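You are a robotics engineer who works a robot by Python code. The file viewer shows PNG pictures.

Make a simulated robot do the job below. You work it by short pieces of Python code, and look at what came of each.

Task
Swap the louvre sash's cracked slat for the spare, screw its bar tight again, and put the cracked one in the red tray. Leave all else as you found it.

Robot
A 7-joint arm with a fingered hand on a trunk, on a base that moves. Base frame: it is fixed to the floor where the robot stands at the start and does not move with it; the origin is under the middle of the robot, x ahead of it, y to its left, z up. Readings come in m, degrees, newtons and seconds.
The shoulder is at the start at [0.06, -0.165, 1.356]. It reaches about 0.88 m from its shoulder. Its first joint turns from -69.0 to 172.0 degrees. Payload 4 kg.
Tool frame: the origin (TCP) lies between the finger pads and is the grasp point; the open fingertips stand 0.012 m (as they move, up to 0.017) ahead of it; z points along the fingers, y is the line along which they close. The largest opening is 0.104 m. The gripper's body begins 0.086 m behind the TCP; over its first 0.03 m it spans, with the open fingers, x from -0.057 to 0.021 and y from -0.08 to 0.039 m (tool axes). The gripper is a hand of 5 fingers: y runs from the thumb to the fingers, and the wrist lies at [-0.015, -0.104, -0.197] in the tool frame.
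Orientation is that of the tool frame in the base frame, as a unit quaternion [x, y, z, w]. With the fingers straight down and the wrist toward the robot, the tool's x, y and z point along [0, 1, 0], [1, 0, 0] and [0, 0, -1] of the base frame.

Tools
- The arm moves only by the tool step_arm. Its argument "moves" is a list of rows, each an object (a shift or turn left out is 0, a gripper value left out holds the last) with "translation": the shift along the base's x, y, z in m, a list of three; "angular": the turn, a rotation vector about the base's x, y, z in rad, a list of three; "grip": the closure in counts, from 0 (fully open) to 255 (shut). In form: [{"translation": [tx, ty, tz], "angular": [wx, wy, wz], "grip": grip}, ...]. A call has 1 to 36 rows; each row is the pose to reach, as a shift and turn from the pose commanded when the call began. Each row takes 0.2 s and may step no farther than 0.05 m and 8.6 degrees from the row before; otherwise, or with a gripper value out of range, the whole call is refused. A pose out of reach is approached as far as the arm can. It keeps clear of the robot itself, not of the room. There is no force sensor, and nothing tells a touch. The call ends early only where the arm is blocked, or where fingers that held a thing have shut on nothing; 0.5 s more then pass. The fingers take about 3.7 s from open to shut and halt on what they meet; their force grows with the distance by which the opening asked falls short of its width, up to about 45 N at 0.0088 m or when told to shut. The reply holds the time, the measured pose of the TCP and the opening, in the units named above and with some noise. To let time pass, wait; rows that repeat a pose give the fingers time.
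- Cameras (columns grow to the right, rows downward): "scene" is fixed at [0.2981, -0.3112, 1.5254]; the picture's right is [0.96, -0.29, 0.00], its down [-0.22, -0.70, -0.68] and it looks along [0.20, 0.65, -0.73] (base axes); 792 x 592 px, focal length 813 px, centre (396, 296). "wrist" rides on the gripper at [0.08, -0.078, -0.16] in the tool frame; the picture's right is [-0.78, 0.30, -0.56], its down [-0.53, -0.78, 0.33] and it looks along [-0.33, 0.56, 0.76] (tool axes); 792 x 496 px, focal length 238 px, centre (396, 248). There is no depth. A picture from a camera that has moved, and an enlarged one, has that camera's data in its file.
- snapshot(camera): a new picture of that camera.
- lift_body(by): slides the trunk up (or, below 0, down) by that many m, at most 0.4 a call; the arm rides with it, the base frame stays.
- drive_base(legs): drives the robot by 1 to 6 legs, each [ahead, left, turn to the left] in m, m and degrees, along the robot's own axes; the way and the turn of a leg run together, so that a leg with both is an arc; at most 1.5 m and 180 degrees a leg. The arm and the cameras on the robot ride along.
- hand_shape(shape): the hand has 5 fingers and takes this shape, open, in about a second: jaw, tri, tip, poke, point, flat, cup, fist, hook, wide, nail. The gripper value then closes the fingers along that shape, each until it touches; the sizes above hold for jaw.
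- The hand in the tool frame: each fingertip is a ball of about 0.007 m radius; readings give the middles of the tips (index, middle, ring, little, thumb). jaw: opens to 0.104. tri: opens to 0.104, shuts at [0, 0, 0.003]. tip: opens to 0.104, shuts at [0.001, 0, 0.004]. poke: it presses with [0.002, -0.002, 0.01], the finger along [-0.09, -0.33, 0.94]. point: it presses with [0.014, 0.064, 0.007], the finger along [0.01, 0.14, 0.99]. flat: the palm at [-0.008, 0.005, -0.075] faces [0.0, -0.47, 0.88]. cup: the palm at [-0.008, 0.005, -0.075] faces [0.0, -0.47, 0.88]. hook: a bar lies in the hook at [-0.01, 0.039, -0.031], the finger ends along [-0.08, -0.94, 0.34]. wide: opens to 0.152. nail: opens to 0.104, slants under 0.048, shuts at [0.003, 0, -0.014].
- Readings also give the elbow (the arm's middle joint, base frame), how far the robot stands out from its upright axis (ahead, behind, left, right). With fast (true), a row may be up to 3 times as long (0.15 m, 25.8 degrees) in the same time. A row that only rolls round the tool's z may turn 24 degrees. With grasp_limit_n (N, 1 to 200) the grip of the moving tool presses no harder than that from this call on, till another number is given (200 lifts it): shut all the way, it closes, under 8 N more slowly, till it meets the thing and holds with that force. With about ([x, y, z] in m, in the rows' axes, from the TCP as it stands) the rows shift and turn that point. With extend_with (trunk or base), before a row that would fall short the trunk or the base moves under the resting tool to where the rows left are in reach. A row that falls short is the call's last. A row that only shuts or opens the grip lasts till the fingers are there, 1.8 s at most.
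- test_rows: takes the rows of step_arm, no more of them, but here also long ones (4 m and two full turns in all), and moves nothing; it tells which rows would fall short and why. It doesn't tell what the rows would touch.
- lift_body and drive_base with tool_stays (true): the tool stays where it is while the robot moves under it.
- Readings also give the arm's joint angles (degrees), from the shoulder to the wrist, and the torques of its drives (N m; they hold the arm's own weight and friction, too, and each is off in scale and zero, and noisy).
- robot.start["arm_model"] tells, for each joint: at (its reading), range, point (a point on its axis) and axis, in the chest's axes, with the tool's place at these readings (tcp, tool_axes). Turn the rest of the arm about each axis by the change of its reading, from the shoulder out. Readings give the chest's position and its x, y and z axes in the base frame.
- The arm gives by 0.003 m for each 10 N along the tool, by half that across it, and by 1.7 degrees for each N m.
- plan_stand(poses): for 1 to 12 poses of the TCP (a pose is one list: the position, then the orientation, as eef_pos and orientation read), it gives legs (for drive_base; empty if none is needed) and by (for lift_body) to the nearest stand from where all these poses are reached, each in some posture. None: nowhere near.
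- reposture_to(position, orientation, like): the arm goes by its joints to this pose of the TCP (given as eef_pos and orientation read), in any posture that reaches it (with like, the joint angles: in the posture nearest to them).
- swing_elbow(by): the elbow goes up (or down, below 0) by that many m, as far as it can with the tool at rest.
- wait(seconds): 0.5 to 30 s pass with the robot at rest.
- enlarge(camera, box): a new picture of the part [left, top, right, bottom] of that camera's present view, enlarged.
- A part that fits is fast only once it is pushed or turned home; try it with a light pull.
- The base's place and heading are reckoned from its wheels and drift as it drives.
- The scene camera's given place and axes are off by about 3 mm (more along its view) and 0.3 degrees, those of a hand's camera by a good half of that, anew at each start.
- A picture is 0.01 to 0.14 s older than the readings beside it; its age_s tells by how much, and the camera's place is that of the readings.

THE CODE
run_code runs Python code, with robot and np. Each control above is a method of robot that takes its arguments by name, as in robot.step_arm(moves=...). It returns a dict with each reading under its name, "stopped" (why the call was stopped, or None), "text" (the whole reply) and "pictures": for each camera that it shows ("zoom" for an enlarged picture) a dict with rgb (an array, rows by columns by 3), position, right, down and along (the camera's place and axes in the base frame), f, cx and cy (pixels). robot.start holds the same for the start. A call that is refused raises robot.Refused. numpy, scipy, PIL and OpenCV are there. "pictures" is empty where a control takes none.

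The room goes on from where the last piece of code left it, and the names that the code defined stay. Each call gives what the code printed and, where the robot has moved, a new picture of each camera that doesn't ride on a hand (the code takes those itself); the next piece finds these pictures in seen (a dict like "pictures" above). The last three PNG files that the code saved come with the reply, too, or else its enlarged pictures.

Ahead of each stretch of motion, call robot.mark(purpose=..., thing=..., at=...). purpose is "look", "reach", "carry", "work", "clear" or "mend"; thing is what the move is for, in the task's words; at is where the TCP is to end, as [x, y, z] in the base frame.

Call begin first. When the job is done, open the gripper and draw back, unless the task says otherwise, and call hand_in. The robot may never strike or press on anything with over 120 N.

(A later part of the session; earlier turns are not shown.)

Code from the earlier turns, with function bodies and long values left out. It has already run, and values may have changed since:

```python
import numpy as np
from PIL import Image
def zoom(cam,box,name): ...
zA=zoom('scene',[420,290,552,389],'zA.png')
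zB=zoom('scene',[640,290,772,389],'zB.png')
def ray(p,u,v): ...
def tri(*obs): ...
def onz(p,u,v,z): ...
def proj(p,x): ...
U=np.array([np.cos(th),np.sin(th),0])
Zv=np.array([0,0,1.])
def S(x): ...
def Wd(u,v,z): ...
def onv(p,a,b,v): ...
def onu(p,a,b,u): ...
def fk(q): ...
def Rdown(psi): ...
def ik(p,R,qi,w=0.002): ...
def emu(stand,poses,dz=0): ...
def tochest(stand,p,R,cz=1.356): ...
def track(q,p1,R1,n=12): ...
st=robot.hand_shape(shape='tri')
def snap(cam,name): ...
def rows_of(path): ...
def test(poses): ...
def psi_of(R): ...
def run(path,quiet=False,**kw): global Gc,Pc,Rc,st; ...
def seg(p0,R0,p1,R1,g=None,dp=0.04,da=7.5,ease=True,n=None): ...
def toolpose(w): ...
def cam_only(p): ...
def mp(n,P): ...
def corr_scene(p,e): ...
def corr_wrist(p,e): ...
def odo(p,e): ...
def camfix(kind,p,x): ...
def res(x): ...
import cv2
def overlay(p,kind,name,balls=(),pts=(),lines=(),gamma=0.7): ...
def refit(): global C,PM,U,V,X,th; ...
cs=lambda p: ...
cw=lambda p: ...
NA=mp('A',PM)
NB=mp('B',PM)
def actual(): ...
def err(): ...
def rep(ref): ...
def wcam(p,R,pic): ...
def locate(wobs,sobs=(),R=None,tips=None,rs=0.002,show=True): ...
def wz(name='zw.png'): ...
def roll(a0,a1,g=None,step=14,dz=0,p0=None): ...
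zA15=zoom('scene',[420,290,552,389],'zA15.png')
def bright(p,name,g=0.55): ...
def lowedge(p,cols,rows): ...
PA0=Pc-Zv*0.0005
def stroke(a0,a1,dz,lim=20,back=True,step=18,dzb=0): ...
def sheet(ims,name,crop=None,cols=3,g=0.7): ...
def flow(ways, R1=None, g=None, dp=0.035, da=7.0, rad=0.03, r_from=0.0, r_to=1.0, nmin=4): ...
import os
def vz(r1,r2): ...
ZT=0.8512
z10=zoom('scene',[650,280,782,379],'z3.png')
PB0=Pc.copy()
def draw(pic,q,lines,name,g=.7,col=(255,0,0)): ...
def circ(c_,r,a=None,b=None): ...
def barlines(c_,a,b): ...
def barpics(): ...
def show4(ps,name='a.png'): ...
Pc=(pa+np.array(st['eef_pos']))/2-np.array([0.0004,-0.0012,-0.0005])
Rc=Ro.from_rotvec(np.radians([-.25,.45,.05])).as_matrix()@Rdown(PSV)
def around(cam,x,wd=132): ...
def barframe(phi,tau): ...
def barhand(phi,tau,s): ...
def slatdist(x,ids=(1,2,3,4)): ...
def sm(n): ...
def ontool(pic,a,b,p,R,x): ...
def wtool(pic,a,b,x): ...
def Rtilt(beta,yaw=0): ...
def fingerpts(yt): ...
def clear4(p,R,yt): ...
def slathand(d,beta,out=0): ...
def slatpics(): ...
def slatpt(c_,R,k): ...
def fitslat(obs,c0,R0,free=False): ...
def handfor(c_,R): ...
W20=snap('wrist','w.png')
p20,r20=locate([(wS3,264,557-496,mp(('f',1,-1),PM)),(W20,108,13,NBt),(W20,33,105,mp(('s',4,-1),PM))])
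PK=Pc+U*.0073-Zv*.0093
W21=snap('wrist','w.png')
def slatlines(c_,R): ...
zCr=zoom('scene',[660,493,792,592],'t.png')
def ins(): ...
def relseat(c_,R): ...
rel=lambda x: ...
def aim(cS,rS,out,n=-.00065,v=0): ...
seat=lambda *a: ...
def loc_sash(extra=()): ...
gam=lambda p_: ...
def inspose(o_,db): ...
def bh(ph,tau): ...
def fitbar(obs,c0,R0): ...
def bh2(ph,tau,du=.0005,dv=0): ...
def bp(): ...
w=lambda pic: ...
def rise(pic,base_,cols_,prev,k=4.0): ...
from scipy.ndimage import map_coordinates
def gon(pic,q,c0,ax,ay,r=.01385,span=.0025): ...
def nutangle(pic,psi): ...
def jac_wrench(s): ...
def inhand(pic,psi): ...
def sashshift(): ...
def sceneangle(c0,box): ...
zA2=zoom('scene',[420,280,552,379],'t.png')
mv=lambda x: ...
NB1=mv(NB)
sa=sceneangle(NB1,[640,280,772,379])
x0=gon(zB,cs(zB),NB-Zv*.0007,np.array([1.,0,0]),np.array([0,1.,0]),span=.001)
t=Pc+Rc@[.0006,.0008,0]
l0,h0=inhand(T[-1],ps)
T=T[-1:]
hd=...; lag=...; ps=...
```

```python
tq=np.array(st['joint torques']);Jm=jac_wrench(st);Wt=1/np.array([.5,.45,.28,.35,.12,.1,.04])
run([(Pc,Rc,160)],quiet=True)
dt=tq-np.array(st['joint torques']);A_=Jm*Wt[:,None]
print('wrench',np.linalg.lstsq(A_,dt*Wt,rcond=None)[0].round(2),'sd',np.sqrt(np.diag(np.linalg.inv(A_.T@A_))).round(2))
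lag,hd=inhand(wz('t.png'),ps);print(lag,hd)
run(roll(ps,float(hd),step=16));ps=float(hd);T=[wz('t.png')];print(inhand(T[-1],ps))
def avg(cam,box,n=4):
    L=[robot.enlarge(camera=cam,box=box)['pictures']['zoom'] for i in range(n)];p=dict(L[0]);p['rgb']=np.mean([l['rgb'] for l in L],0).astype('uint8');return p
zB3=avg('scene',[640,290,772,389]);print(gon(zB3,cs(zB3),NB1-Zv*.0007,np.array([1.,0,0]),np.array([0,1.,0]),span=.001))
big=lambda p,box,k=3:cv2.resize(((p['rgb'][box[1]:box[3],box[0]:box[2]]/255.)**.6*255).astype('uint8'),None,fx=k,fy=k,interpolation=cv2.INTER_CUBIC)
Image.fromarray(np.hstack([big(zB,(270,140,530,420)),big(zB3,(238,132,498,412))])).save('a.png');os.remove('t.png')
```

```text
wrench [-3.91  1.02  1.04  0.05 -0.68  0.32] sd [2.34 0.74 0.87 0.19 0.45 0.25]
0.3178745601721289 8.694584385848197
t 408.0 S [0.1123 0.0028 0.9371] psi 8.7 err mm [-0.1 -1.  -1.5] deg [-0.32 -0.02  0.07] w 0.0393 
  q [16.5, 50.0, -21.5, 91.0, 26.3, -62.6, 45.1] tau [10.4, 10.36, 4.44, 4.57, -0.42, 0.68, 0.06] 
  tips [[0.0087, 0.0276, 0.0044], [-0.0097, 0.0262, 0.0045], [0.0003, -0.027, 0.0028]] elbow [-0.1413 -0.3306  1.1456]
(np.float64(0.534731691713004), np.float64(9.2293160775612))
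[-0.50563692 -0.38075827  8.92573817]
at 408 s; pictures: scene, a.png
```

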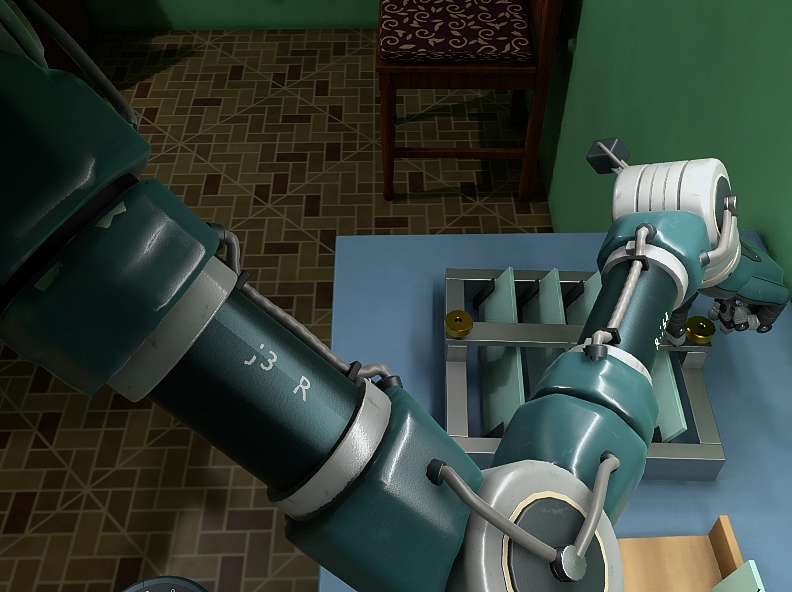

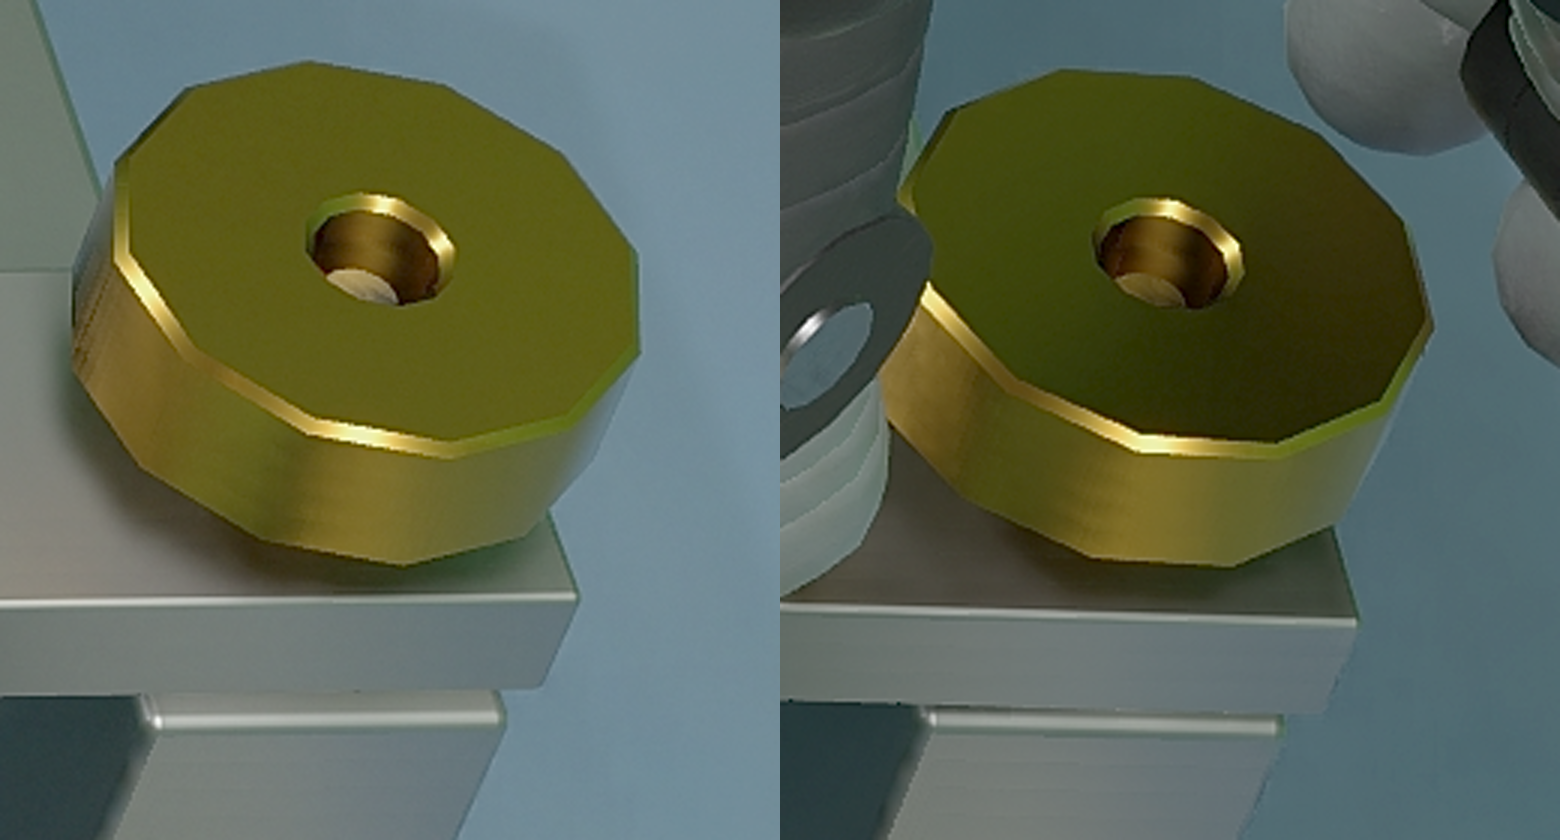

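```python
EX,EY=np.array([1.,0,0]),np.array([0,1.,0])
def studdepth(pic,c0):
    q=cs(pic);x=gon(pic,q,c0-Zv*.0007,EX,EY,span=.001);c_=c0+EX*x[0]/1e3+EY*x[1]/1e3
    im=cv2.GaussianBlur(np.sqrt(pic['rgb'].astype('float32')),(0,0),.7);g=im[...,1]+im[...,2]
    d=c_-q['position'];a0=np.arctan2(d[1],d[0]);ds=np.arange(.0035,.0065,.00002);prof=[]
    for dd in ds:
        uv=np.array([proj(q,c_-Zv*dd+.0021*np.array([np.cos(a0+t),np.sin(a0+t),0])) for t in np.linspace(-.7,.7,25)])
        prof.append(map_coordinates(g,[uv[:,1],uv[:,0]],order=3,prefilter=False).mean())
    gr=np.gradient(np.array(prof));k=np.argmax(gr);w=np.clip(gr-gr[k]*.4,0,None)*(abs(np.arange(len(gr))-k)<30)
    return round(float(w@ds/w.sum()*1000),3),x.round(2)
zA3=avg('scene',[420,280,552,379])
print('A orig',studdepth(zA,NA),'A +42deg',studdepth(zA15,NA),'A now',studdepth(zA3,mv(NA)),studdepth(zA2,mv(NA)))
print('B orig',studdepth(zB,NB),studdepth(z10,NB),'B before twist',studdepth(sa[2],NB1),'B now',studdepth(zB3,NB1))
Image.fromarray(np.hstack([big(zA,(214,200,314,290),5),big(zA15,(214,200,314,290),5),big(zA3,(183,198,283,288),5)])).save('a.png')
```

```text
A orig (4.08, array([-0.14, -0.1 , -0.47])) A +42deg (4.094, array([-0.23, -0.05, 13.64])) A now (4.009, array([-0.43, -0.16, 21.33])) (4.031, array([-0.31, -0.14, 20.38]))
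B orig (4.074, array([-0.19, -0.06, -0.07])) (4.043, array([-0.28, -0.09,  0.51])) B before twist (4.176, array([-0.37, -0.33, 17.14])) B now (4.05, array([-0.51, -0.38,  8.93]))
at 408 s; pictures: a.png
```

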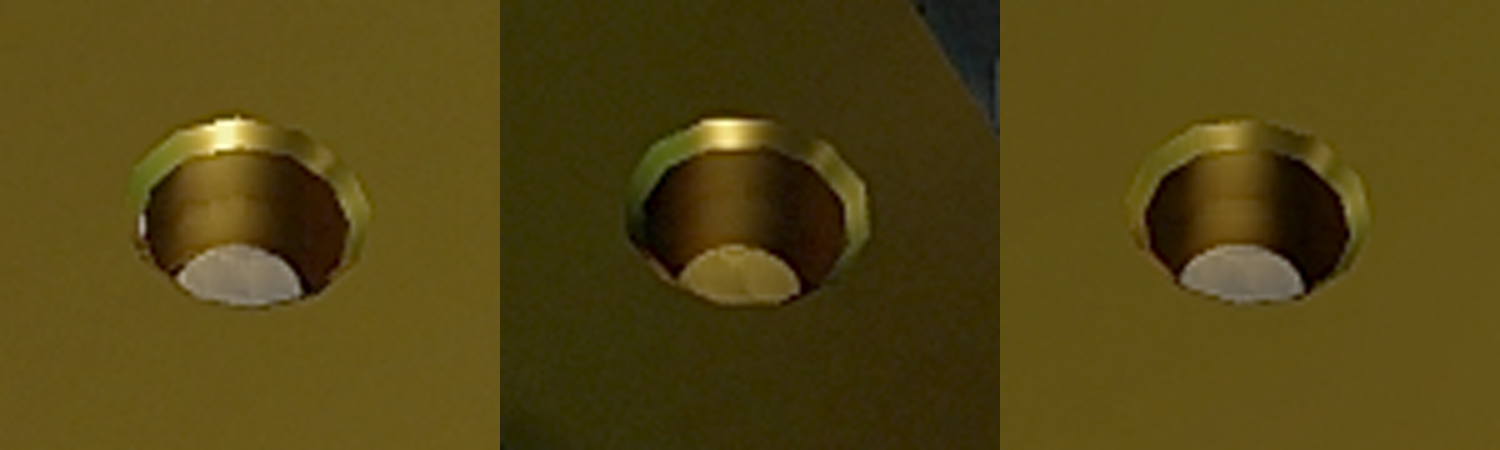

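```python
run([(Pc,Rc,255)],grasp_limit_n=22);T=[wz('t.png')];l0,h0=inhand(T[-1],ps);print('gripped',l0,h0)
def twist(steps,c0,box):
    global ps
    for d_ in steps:
        run(roll(ps,ps-d_,step=9));ps-=d_;T.append(wz('t.png'));lag,hd=inhand(T[-1],ps);ss=sashshift();print('lag %.1f heading %.1f'%(lag-l0,hd),ss,sceneangle(c0,box)[:2])
        ft=st['fingertips']
        if lag-l0>5 or np.abs(ss).max()>3 or abs(ft[4][0])>.0035 or ft[0][0]>.013 or ft[1][0]<-.0125:break
    sheet(T,'a.png',(200,150,520,496),cols=min(4,len(T)));os.remove('t.png')
twist((16,14,14,14,14),NB1,[640,280,772,379])
```

```text
t 409.8 S [0.1123 0.0028 0.9371] psi 8.7 err mm [ 0.2 -0.5 -1.7] deg [-0.16 -0.01 -0.1 ] w 0.0176 
  q [16.4, 49.9, -21.4, 91.0, 26.2, -62.5, 45.3] tau [10.37, 10.14, 4.06, 4.37, -0.28, 0.39, 0.05] 
  tips [[0.0095, 0.0155, 0.004], [-0.0098, 0.0156, 0.0036], [0.0, -0.0175, 0.0021]] elbow [-0.1411 -0.3313  1.1478]
gripped 0.22500670395104727 8.919591089799244
t 410.9 S [0.1123 0.0028 0.9371] psi -7.3 err mm [ 0.3 -1.7 -1.4] deg [ 0.15 -0.17  0.25] w 0.0173 
  q [17.7, 44.8, -20.2, 91.0, 16.2, -72.9, 59.0] tau [8.84, 9.57, 3.68, 4.18, -0.56, -0.4, 0.05] 
  tips [[0.0095, 0.0155, 0.004], [-0.0098, 0.0156, 0.0036], [-0.0019, -0.0179, 0.0018]] elbow [-0.1481 -0.308   1.1288]
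lag 4.2 heading 27.1 [-0.9  1.2] (np.float64(26.6), array([-0.6 , -0.48]))
t 411.9 S [0.1123 0.0028 0.9371] psi -21.3 err mm [ 0.5 -1.6 -1.1] deg [-0.09 -0.06  0.28] w 0.0169 
  q [20.4, 39.9, -19.9, 89.2, 8.7, -82.8, 69.2] tau [10.08, 9.27, 3.06, 4.39, -0.68, -0.7, 0.04] 
  tips [[0.0095, 0.0155, 0.004], [-0.0098, 0.0156, 0.0036], [-0.0019, -0.0179, 0.0018]] elbow [-0.1527 -0.2799  1.1182]
lag 8.3 heading 17.2 [-0.8  1.2] (np.float64(16.5), array([-0.64, -0.46]))
at 412 s; pictures: scene, a.png
```

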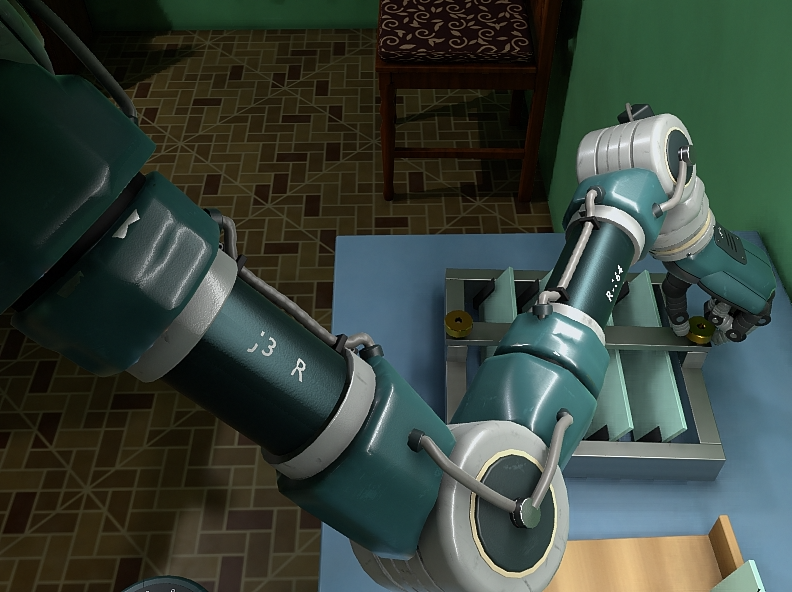

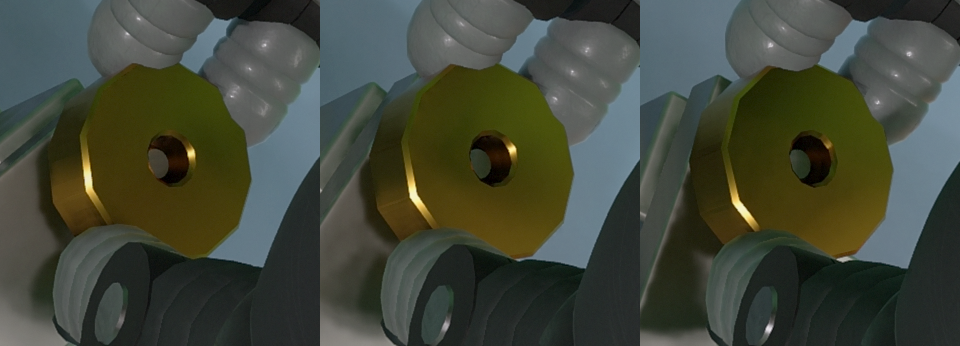

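```python
def twist2(steps,c0,box,hprev):
    global ps
    for d_ in steps:
        run(roll(ps,ps-d_,step=9));ps-=d_;T.append(wz('t.png'));lag,hd=inhand(T[-1],ps);ss=sashshift();moved=(hprev-hd+8)%30-8;hprev=hd
        print('moved %.1f of %d heading %.1f'%(moved,d_,hd),ss,sceneangle(c0,box)[:2])
        ft=st['fingertips']
        if moved<.3*d_ or np.abs(ss).max()>3 or abs(ft[4][0])>.0035 or ft[0][0]>.013 or ft[1][0]<-.0125:break
    sheet(T,'a.png',(200,150,520,496),cols=min(4,len(T)));os.remove('t.png')
T=T[-1:];twist2((10,10,10),NB1,[640,280,772,379],17.0)
```

```text
t 412.9 S [0.1123 0.0028 0.9371] psi -31.3 err mm [ 0.6 -1.7 -1.4] deg [ 0.01 -0.26  0.38] w 0.0169 
  q [22.7, 37.3, -20.4, 87.0, 5.0, -88.7, 76.7] tau [10.14, 7.86, 2.79, 4.09, -0.51, -0.98, 0.08] 
  tips [[0.0095, 0.0155, 0.004], [-0.0098, 0.0156, 0.0036], [-0.0019, -0.0179, 0.0018]] elbow [-0.1536 -0.2615  1.1121]
moved 9.8 of 10 heading 7.2 [-0.9  1.3] (np.float64(8.3), array([-0.62, -0.55]))
t 414.0 S [0.1123 0.0028 0.9371] psi -41.3 err mm [ 0.8 -2.  -1.4] deg [ 0.05 -0.1   0.34] w 0.0164 
  q [25.2, 33.9, -19.9, 83.5, 1.4, -94.5, 82.7] tau [11.09, 7.28, 2.24, 4.05, -0.72, -0.99, 0.15] 
  tips [[0.0105, 0.0134, 0.0045], [-0.0098, 0.0156, 0.0036], [-0.0019, -0.0179, 0.0018]] elbow [-0.1579 -0.2398  1.1055]
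moved 6.2 of 10 heading 1.0 [-0.9  1.3] (np.float64(3.8), array([-0.73, -0.46]))
t 415.0 S [0.1123 0.0028 0.9371] psi -51.3 err mm [-0.5 -2.2  0.2] deg [ 0.04 -0.11  0.67] w 0.0161 
  q [27.6, 30.8, -19.0, 79.9, -1.8, -99.6, 88.6] tau [12.0, 7.28, 2.15, 5.21, -0.75, -0.69, 0.25] 
  tips [[0.0105, 0.0134, 0.0045], [-0.0098, 0.0156, 0.0036], [-0.0019, -0.0179, 0.0018]] elbow [-0.1594 -0.219   1.1053]
moved 6.0 of 10 heading 25.0 [-0.9  1.3] (np.float64(22.9), array([-0.64, -0.82]))
at 415 s; pictures: scene, a.png
```

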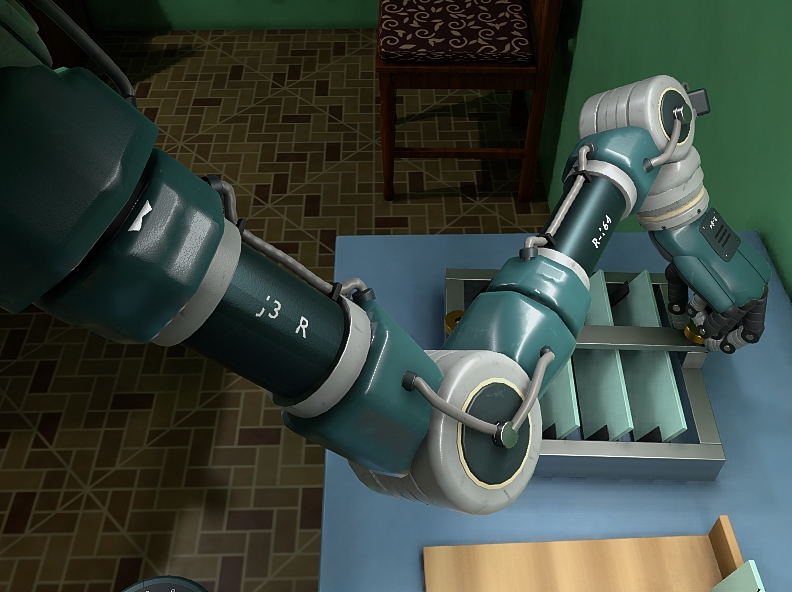

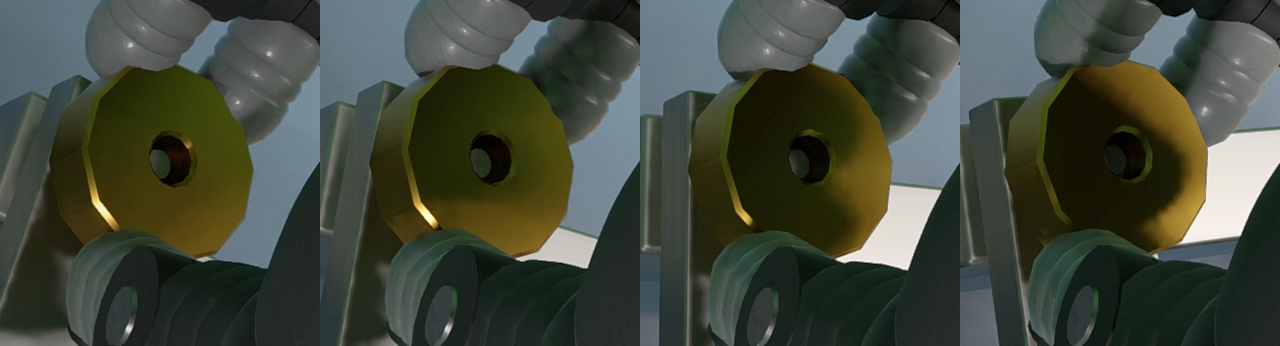

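```python
robot.mark(purpose='clear',thing="far thumb nut",at=(Pc+Zv*.035).tolist())
run([(Pc,Rc,155)]);print(inhand(wz('t.png'),ps))
NA2=mv(NA)+[-.0002,-.0001,0];PA2=PA0+NA2-NA+Zv*.0002;ps=21.0
robot.mark(purpose='reach',thing="near thumb nut",at=PA2.tolist())
path=flow([Pc+Zv*.04,PA2+Zv*.045,PA2+Zv*.016],Rdown(ps),r_from=.12,r_to=.85,dp=.03,rad=.02);run(path)
zB4=avg('scene',[640,290,772,389]);print('B',studdepth(zB4,NB1))
w_=wz('t.png');q=wcam(Pc,Rc,w_);x=gon(w_,q,NA2-Zv*.0007,EX,EY);print(x,proj(q,NA2))
sheet([draw(w_,q,[circ(NA2,.0037)],None),zB4['rgb'][:496]],'a.png',cols=2,g=.9);os.remove('t.png')
```

```text
t 416.8 S [0.1123 0.0028 0.9371] psi -51.3 err mm [-1.  -2.5  0.2] deg [ 0.15 -0.07  0.2 ] w 0.0404 
  q [27.8, 30.7, -19.0, 79.6, -1.8, -99.8, 88.8] tau [13.71, 6.56, 2.12, 5.54, -0.79, 0.07, 0.09] 
  tips [[0.0095, 0.0278, 0.0046], [-0.0092, 0.0276, 0.0045], [-0.0002, -0.0283, 0.0025]] elbow [-0.1568 -0.2179  1.1041]
(np.float64(16.927238426708442), np.float64(25.621822812556637))
t 420.7 S [-0.1191  0.0127  0.953 ] psi 21.0 err mm [-0.4 -3.  -1.1] deg [-0.22 -0.12 -0.22] w 0.0403 
  q [-1.4, 49.4, -27.3, 128.5, 10.1, -77.2, 59.4] tau [5.3, 6.96, 2.9, 5.24, -0.75, 0.52, 0.1] 
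  tips [[0.0095, 0.0278, 0.0046], [-0.0092, 0.0276, 0.0045], [-0.0002, -0.0283, 0.0025]] elbow [-0.1899 -0.3809  1.1256]
B (4.001, array([-0.56, -0.38, 25.83]))
[-0.26897688  1.50184694 20.84032232] [310.73789734 322.20190451]
at 421 s; pictures: scene, a.png
```

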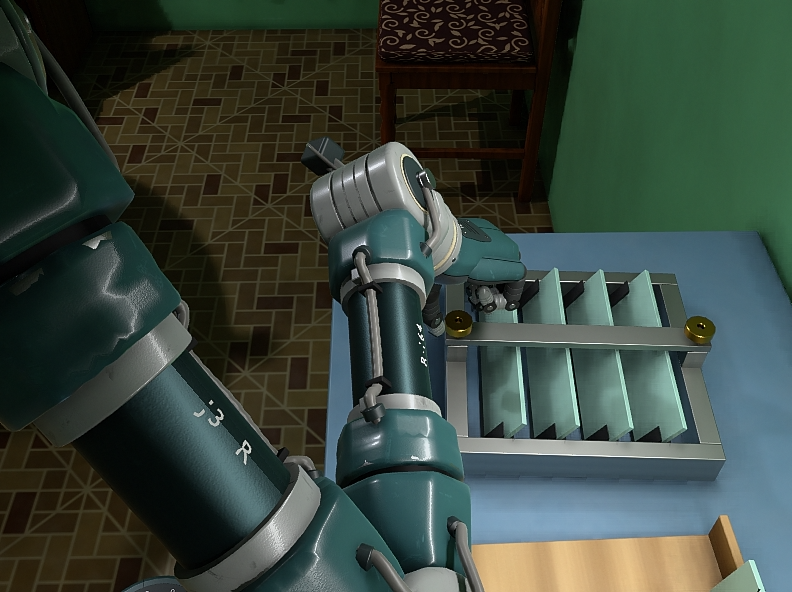

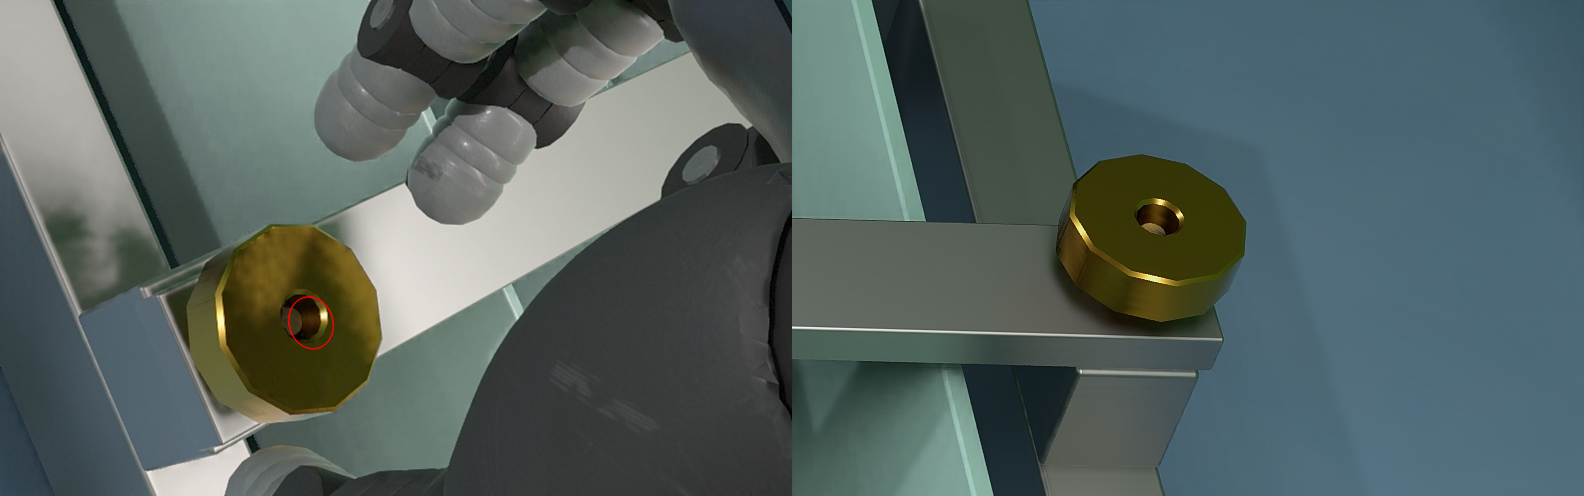

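```python
t=PA2+[-.0003,.0015,0]
run([(t+Zv*.010,Rc,None),(t+Zv*.004,Rc,None),(t+Zv*.001,Rc,None),(t,Rc,168),(t,Rc,255)],grasp_limit_n=22)
T=[wz('t.png')];l0,h0=inhand(T[-1],ps);print('gripped',l0,h0)
robot.mark(purpose='work',thing="tighten the near thumb nut",at=t.tolist())
twist2((14,10,10),NA2,[420,280,552,379],h0)
```

```text
t 423.4 S [-0.1198  0.014   0.937 ] psi 21.0 err mm [-0.6 -3.1 -0. ] deg [-0.29 -0.22 -0.22] w 0.0191 
  q [-2.2, 48.3, -28.2, 126.6, 8.1, -75.3, 59.6] tau [5.16, 6.42, 2.08, 6.14, -0.42, 0.31, 0.09] 
  tips [[0.0103, 0.0159, 0.0036], [-0.0096, 0.0163, 0.0036], [-0.0003, -0.0181, 0.0019]] elbow [-0.1983 -0.381   1.1226]
gripped 0.7952184386079395 21.79521843860794
t 424.5 S [-0.1198  0.014   0.937 ] psi 7.0 err mm [ 0.2 -0.7 -0.5] deg [0.32 0.02 0.29] w 0.0195 
  q [-1.1, 42.0, -28.5, 126.2, 1.2, -85.7, 68.1] tau [4.97, 6.47, 2.15, 5.13, -0.5, -0.19, 0.16] 
  tips [[0.0092, 0.0149, 0.0032], [-0.0089, 0.0161, 0.0041], [-0.0027, -0.0178, 0.0016]] elbow [-0.2138 -0.3598  1.0984]
moved 2.9 of 14 heading 18.9 [-0.9  1.3] (np.float64(19.1), array([-0.44, -0.18]))
at 424 s; pictures: scene, a.png
```

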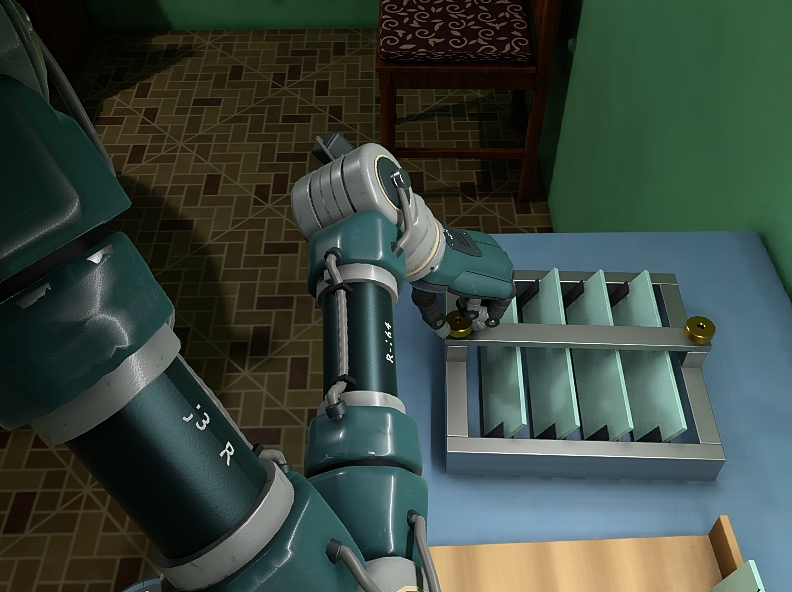

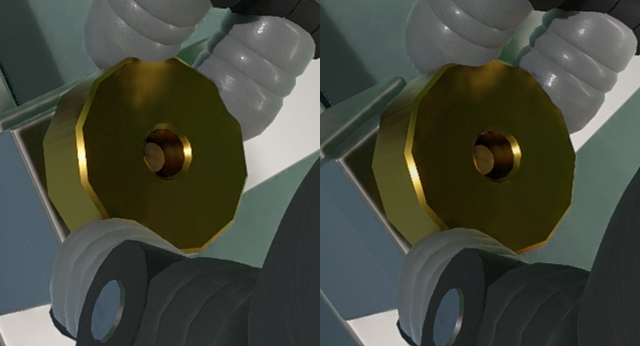

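```python
twist2((8,),NA2,[420,280,552,379],18.9)
robot.mark(purpose='clear',thing="near thumb nut",at=(Pc+Zv*.04).tolist())
run([(Pc,Rc,155)]);print(inhand(wz('t.png'),ps))
zCr2=zoom('scene',[660,493,792,592],'t.png');sheet([zCr,zCr2],'b.png',cols=2);os.remove('t.png')
```

```text
t 425.3 S [-0.1198  0.014   0.937 ] psi -1.0 err mm [-0.3 -1.7  0.3] deg [ 0.16 -0.    0.51] w 0.0189 
  q [-0.4, 38.2, -28.4, 125.6, -2.4, -91.7, 72.1] tau [4.34, 5.23, 1.83, 6.09, -0.51, -0.6, 0.19] 
  tips [[0.01, 0.0158, 0.005], [-0.0076, 0.0171, 0.004], [-0.0017, -0.0171, 0.0021]] elbow [-0.2213 -0.3446  1.0823]
moved 7.1 of 8 heading 11.8 [-0.9  1.3] (np.float64(14.9), array([-0.36, -0.18]))
t 426.9 S [-0.1198  0.014   0.937 ] psi -1.0 err mm [ 0.  -2.6  0.2] deg [0.08 0.08 0.03] w 0.041 
  q [-0.3, 38.0, -28.4, 125.5, -2.4, -92.2, 72.1] tau [6.02, 5.27, 2.14, 5.87, -0.76, 0.32, 0.09] 
  tips [[0.0084, 0.0278, 0.003], [-0.0071, 0.0274, 0.0047], [-0.001, -0.0274, 0.0028]] elbow [-0.2245 -0.3452  1.0851]
(np.float64(13.848284920165035), np.float64(12.848284920165035))
at 427 s; pictures: scene, a.png, b.png
```

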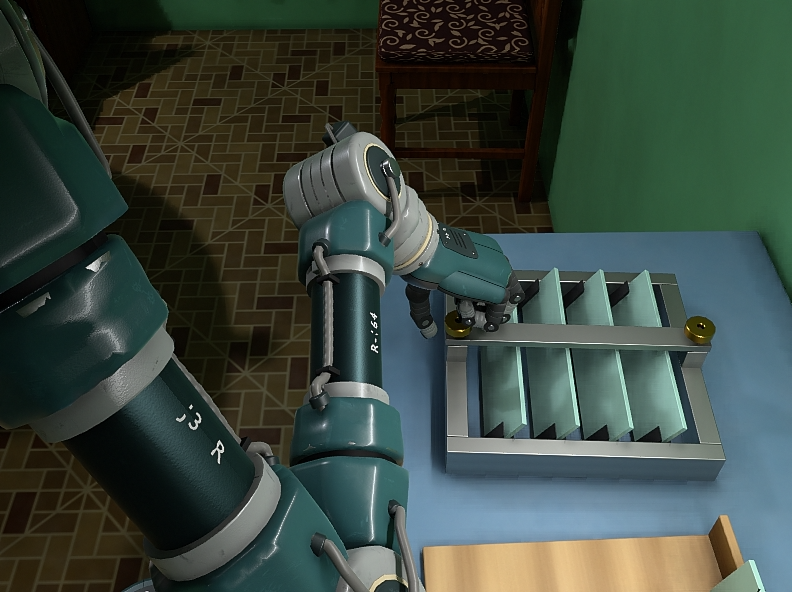

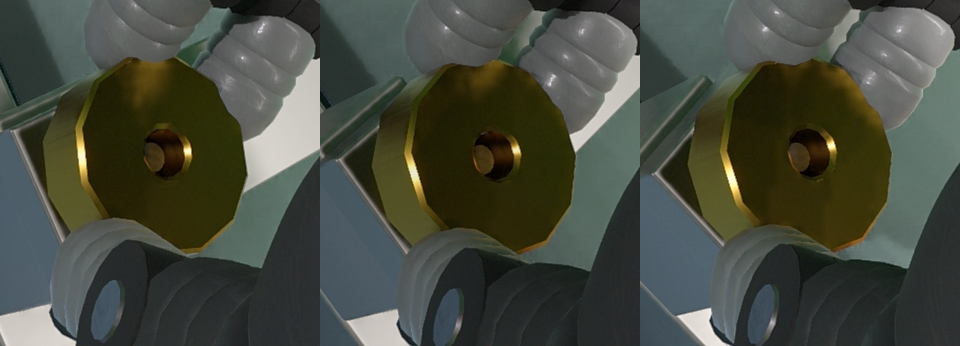

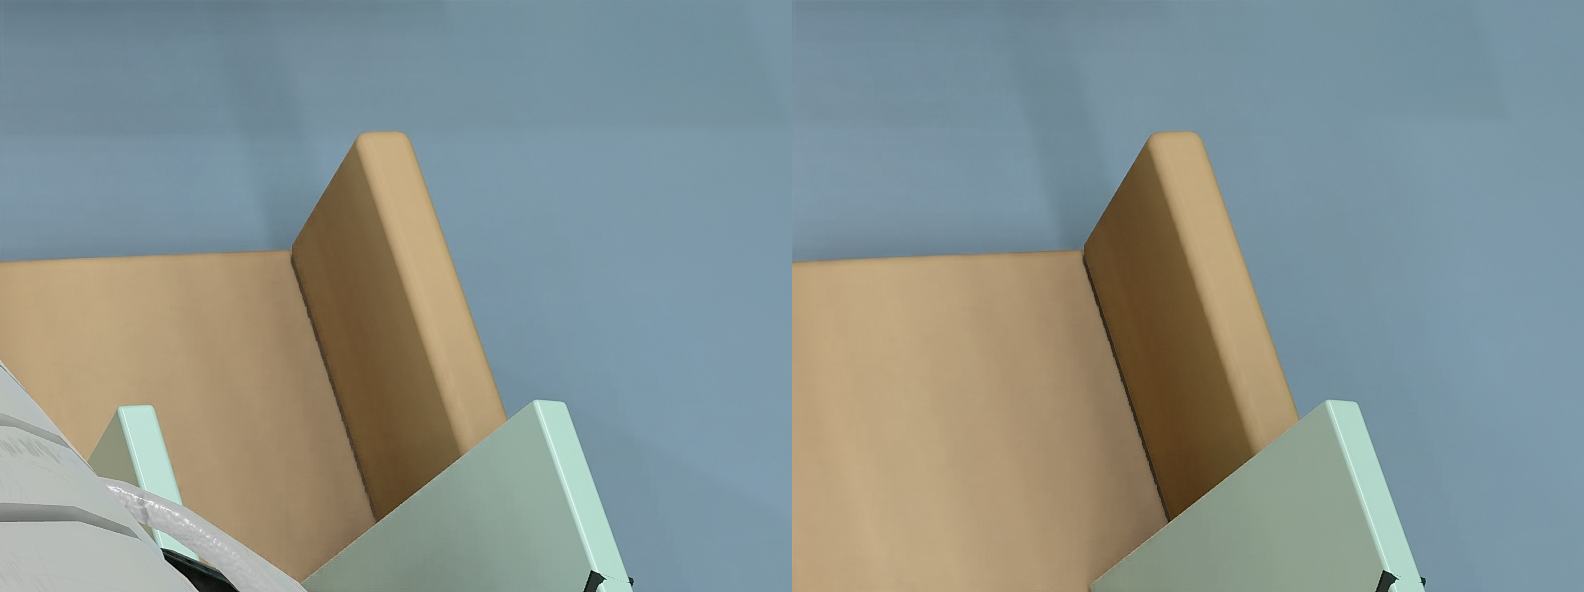

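```python
fb=onz(cs(zCr2),298,585,.8617+.001);ft_=onv(cs(zCr2),550,401,S(fb)[1]);print(S(fb),S(ft_))
q=cw(W21);print('tray edge',[S(onz(q,a,b,ZT)) for a,b in [(487,400),(482,495)]],[S(onz(q,a,b,.884)) for a,b in [(509,420),(509,495)]])
q=wcam(p20,r20,W20);print([S(onz(q,a,b,ZT)) for a,b in [(495,405),(475,495)]],[S(onz(q,a,b,.884)) for a,b in [(517,420),(505,495)]])
TOPC=ft_-Rtilt(0,1.3)[:,0]*.0991;print(S(TOPC))
Rg=Rtilt(11,1.3);pg=TOPC+Rtilt(14,1.3)[:,2]*.0125-Rg@[0,-.001,.0035]+np.array([.0012,.0002,-.0002]);print(S(pg),S(PK))
YT=-2.3;VT=-.69;UF=.028
def trayhand(lam,beta=-27,uf=UF,h=0):
    Rs=Rtilt(lam,YT);Rh=Rtilt(beta,YT);foot=Wd(uf,VT,ZT+.003+h)
    return foot-Rs[:,2]*.047-Rh@[0,-.001,.0035],Rh
print(test([(Pc+Zv*.05,Rc),(pg+Zv*.05,Rg),(pg,Rg),(pg+Zv*.06,Rg),trayhand(-27,h=.06),trayhand(-27),trayhand(-47),(Wd(-.035,VT,.873),Rtilt(-27,YT)),(Wd(-.06,VT,.97),Rtilt(-20,YT))]))
```

```text
[ 0.0778 -0.2233  0.8627] [ 0.0947 -0.2233  0.9202]
tray edge [array([ 0.0301, -0.5505,  0.8512]), array([-0.0617, -0.547 ,  0.8512])] [array([ 0.0106, -0.5481,  0.884 ]), array([-0.0534, -0.5457,  0.884 ])]
[array([ 0.0446, -0.5503,  0.8512]), array([-0.0494, -0.5487,  0.8512])] [array([ 0.0402, -0.5495,  0.884 ]), array([-0.0297, -0.5512,  0.884 ])]
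[ 0.097  -0.3224  0.9202]
[ 0.0967 -0.3219  0.9111] [ 0.0997 -0.324   0.9096]
every row is in reach
at 427 s; pictures: scene
```

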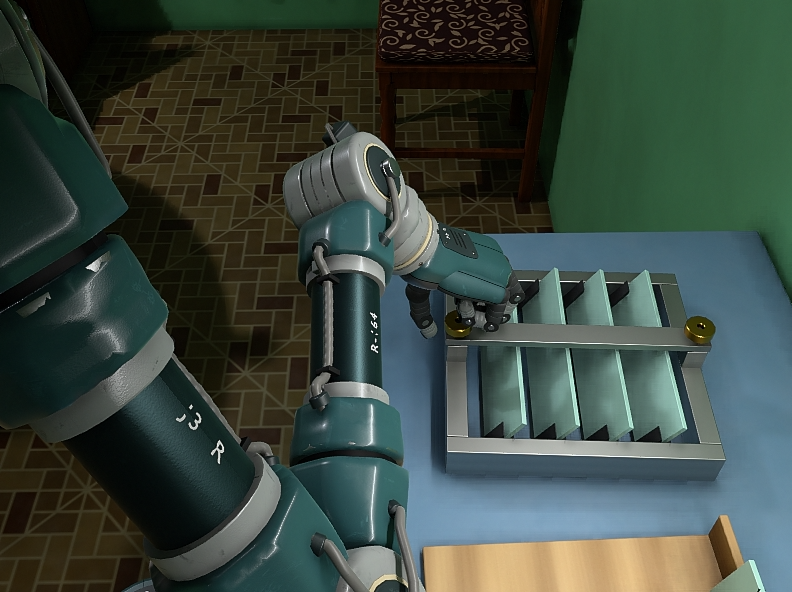

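```python
VT=-.68
robot.mark(purpose='reach',thing="the cracked slat",at=pg.tolist())
up=-Rtilt(15,1.3)[:,2]
path=flow([Pc+Zv*.045,pg+up*.07,pg+up*.024],Rg,r_from=.12,r_to=.85,dp=.036,rad=.022)
path=[(p_,R_,208 if i>3 else None) for i,(p_,R_,g) in enumerate(path)];run(path)
RCS=Rtilt(14,1.3);CCS=TOPC+RCS[:,2]*.0297
k2=[zoom('wrist',[200,190,332,273],'t.png'),zoom('wrist',[370,305,502,388],'t.png'),wz('t.png')]
show4([draw(k,wcam(Pc+[-.0012,-.0002,.0002],Rc,k),slatlines(CCS,RCS),None) for k in k2]+[snap('wrist','t.png')])
zFin=zoom('scene',[420,250,760,504],'b.png')
```

```text
t 431.7 S [ 0.1029 -0.3218  0.9343] psi -13.9 err mm [-0.7 -2.5 -0.2] deg [-0.07  0.2   0.16] w 0.0187 
  q [-40.8, 56.4, 34.2, 93.1, 48.5, -59.0, 36.8] tau [0.51, 11.42, 5.45, 3.22, -0.43, 0.41, 0.13] 
  tips [[0.0084, 0.0157, 0.0044], [-0.0089, 0.0169, 0.0042], [-0.0003, -0.0173, 0.0026]] elbow [-0.2399 -0.4918  1.2094]
at 432 s; pictures: scene, a.png, b.png
```

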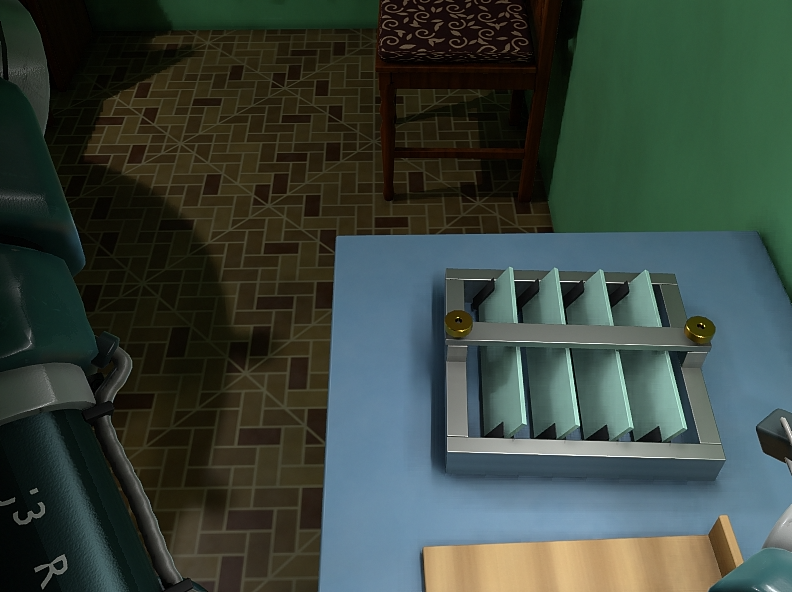

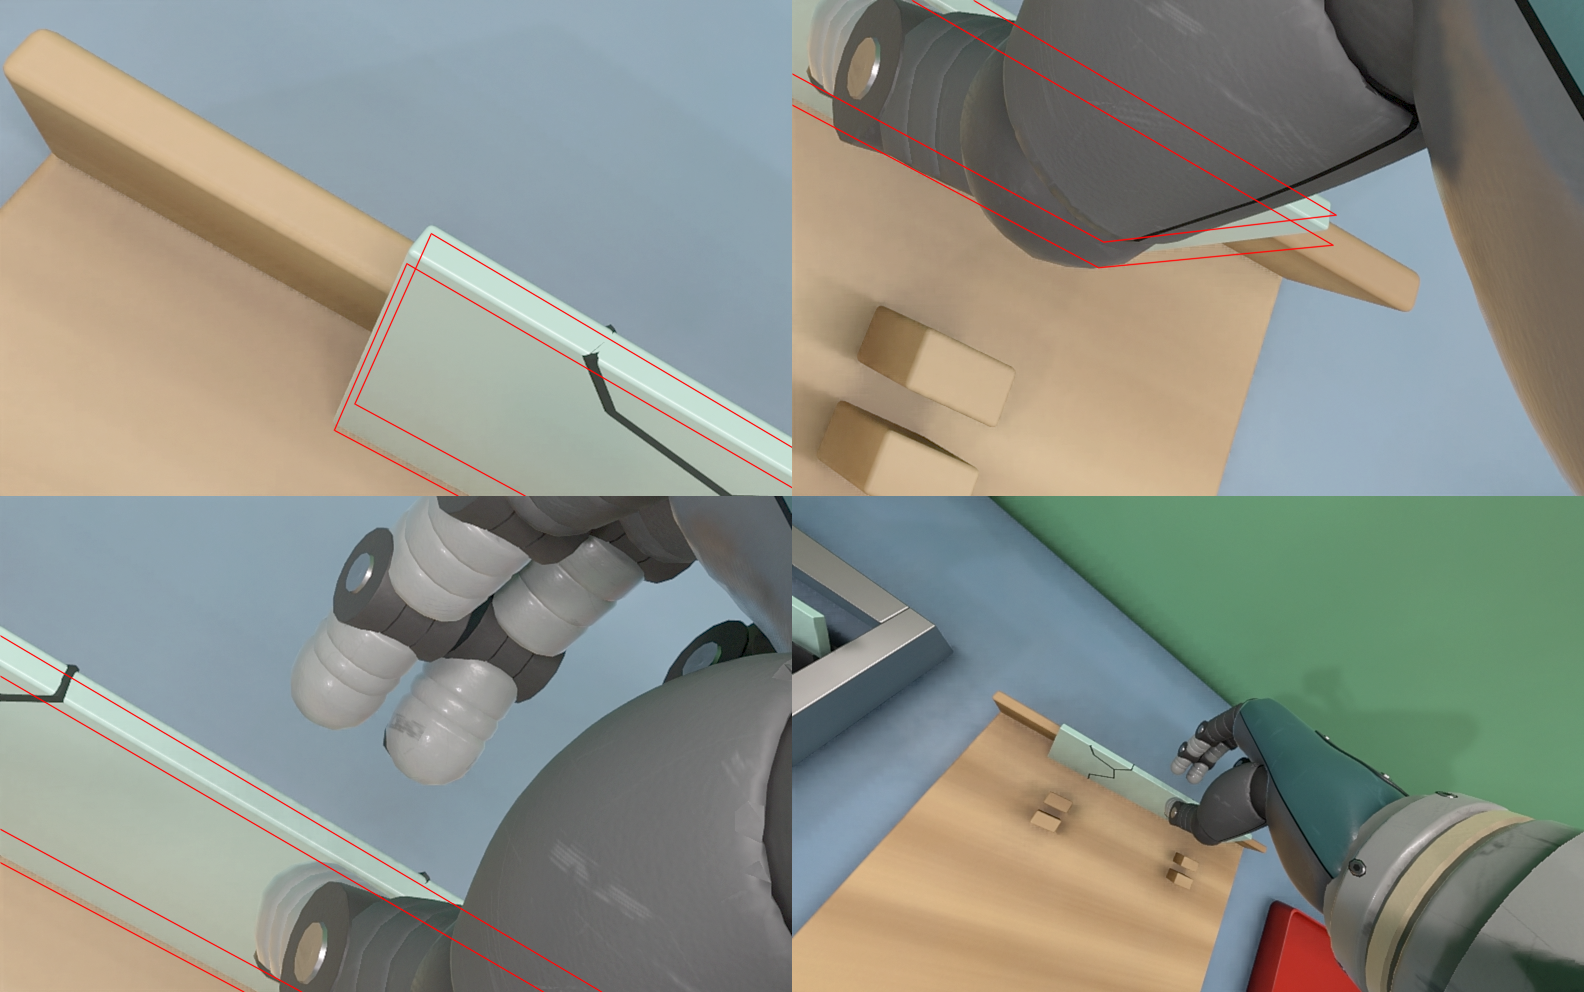

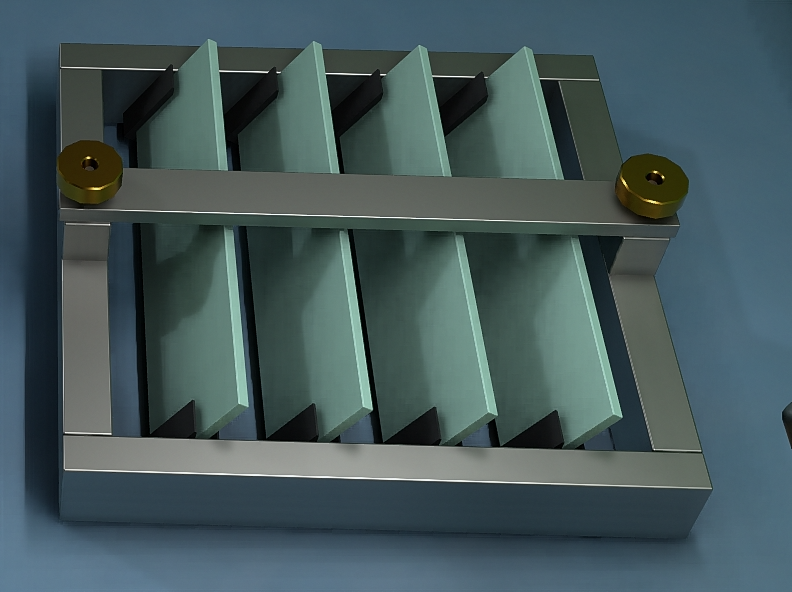

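```python
pg2=pg+Rg[:,1]*.0015
run([(pg2+up*h_,Rg,None) for h_ in (.018,.011,.004,.001,0)]+[(pg2,Rg,255)],grasp_limit_n=13)
ph,Rh=trayhand(-27,h=.05)
robot.mark(purpose='carry',thing="the cracked slat, into the red tray",at=trayhand(-47)[0].tolist())
run([(pg2+Zv*h_-U*min(h_,.004),Rg,None) for h_ in (.002,.007,.014,.02)])
c0=[zoom('wrist',[200,190,332,273],'t.png'),zoom('wrist',[370,305,502,388],'t.png')];sheet(c0,'b.png',cols=2);os.remove('t.png')
```

```text
t 434.4 S [ 0.0982 -0.3219  0.9108] psi -13.9 err mm [-0.3 -0.9 -1.2] deg [-0.07  0.2   0.16] w 0.0021 
  q [-38.9, 55.2, 30.5, 91.4, 46.6, -56.5, 37.3] tau [1.31, 11.93, 5.52, 3.55, -0.34, 0.61, 0.07] 
  tips [[0.0079, 0.0054, 0.004], [-0.0088, 0.0058, 0.0031], [-0.0006, -0.0085, 0.0015]] elbow [-0.2409 -0.4904  1.2023]
t 435.6 S [ 0.0942 -0.3219  0.9308] psi -13.9 err mm [-0.7  0.   0.7] deg [-0.07  0.2   0.16] w 0.0021 
  q [-41.5, 55.0, 34.6, 94.8, 47.3, -59.2, 37.5] tau [0.7, 12.22, 5.51, 3.4, -0.27, 0.5, 0.06] 
  tips [[0.0079, 0.0054, 0.004], [-0.0088, 0.0058, 0.0031], [-0.0006, -0.0085, 0.0015]] elbow [-0.2456 -0.4941  1.2084]
at 436 s; pictures: scene, b.png
```

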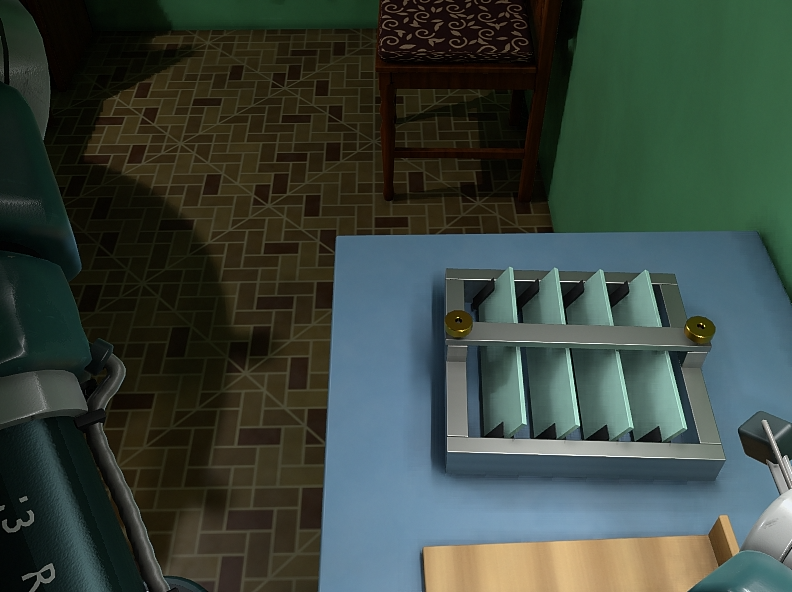

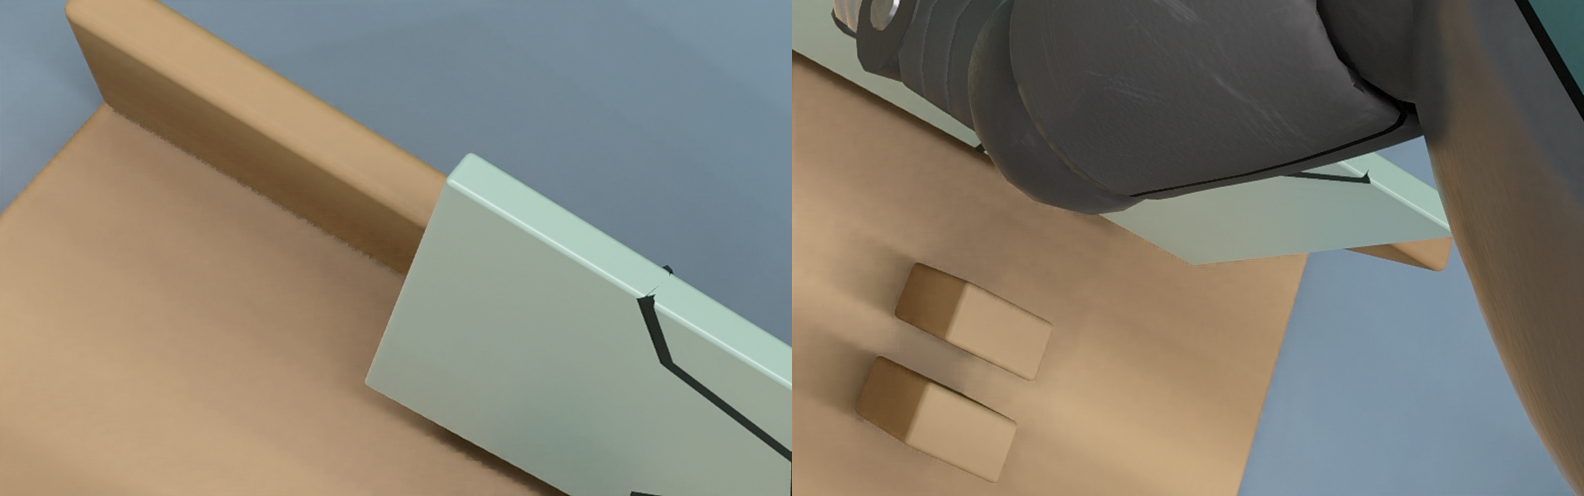

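```python
ph,Rh=trayhand(-27,h=.055)
path=flow([Pc+Zv*.04,ph+Zv*.018,ph],Rh,r_from=.15,r_to=.95,dp=.03,rad=.02)
print(len(path),test([(p_,R_) for p_,R_,g in path]));run(path)
W40=snap('wrist','w.png');c1=[zoom('wrist',[200,190,332,273],'t.png'),zoom('wrist',[370,305,502,388],'t.png'),zoom('wrist',[140,170,500,395],'t.png')];show4(c1+[c1[2]])
```

```text
18 every row is in reach
t 440.3 S [ 0.006  -0.6791  0.9546] psi -17.5 err mm [-1.  -2.7 -1.5] deg [ 0.02  0.02 -0.03] w 0.0018 
  q [-41.9, 21.7, 85.2, 66.0, 99.0, -41.6, -65.9] tau [-9.53, 11.14, 4.2, 5.96, 0.93, 0.51, 0.08] 
  tips [[0.0079, 0.0054, 0.004], [-0.0089, 0.007, 0.0037], [-0.001, -0.0086, 0.0016]] elbow [-0.4163 -0.4691  1.1249]
at 440 s; pictures: scene, w.png, a.png
```

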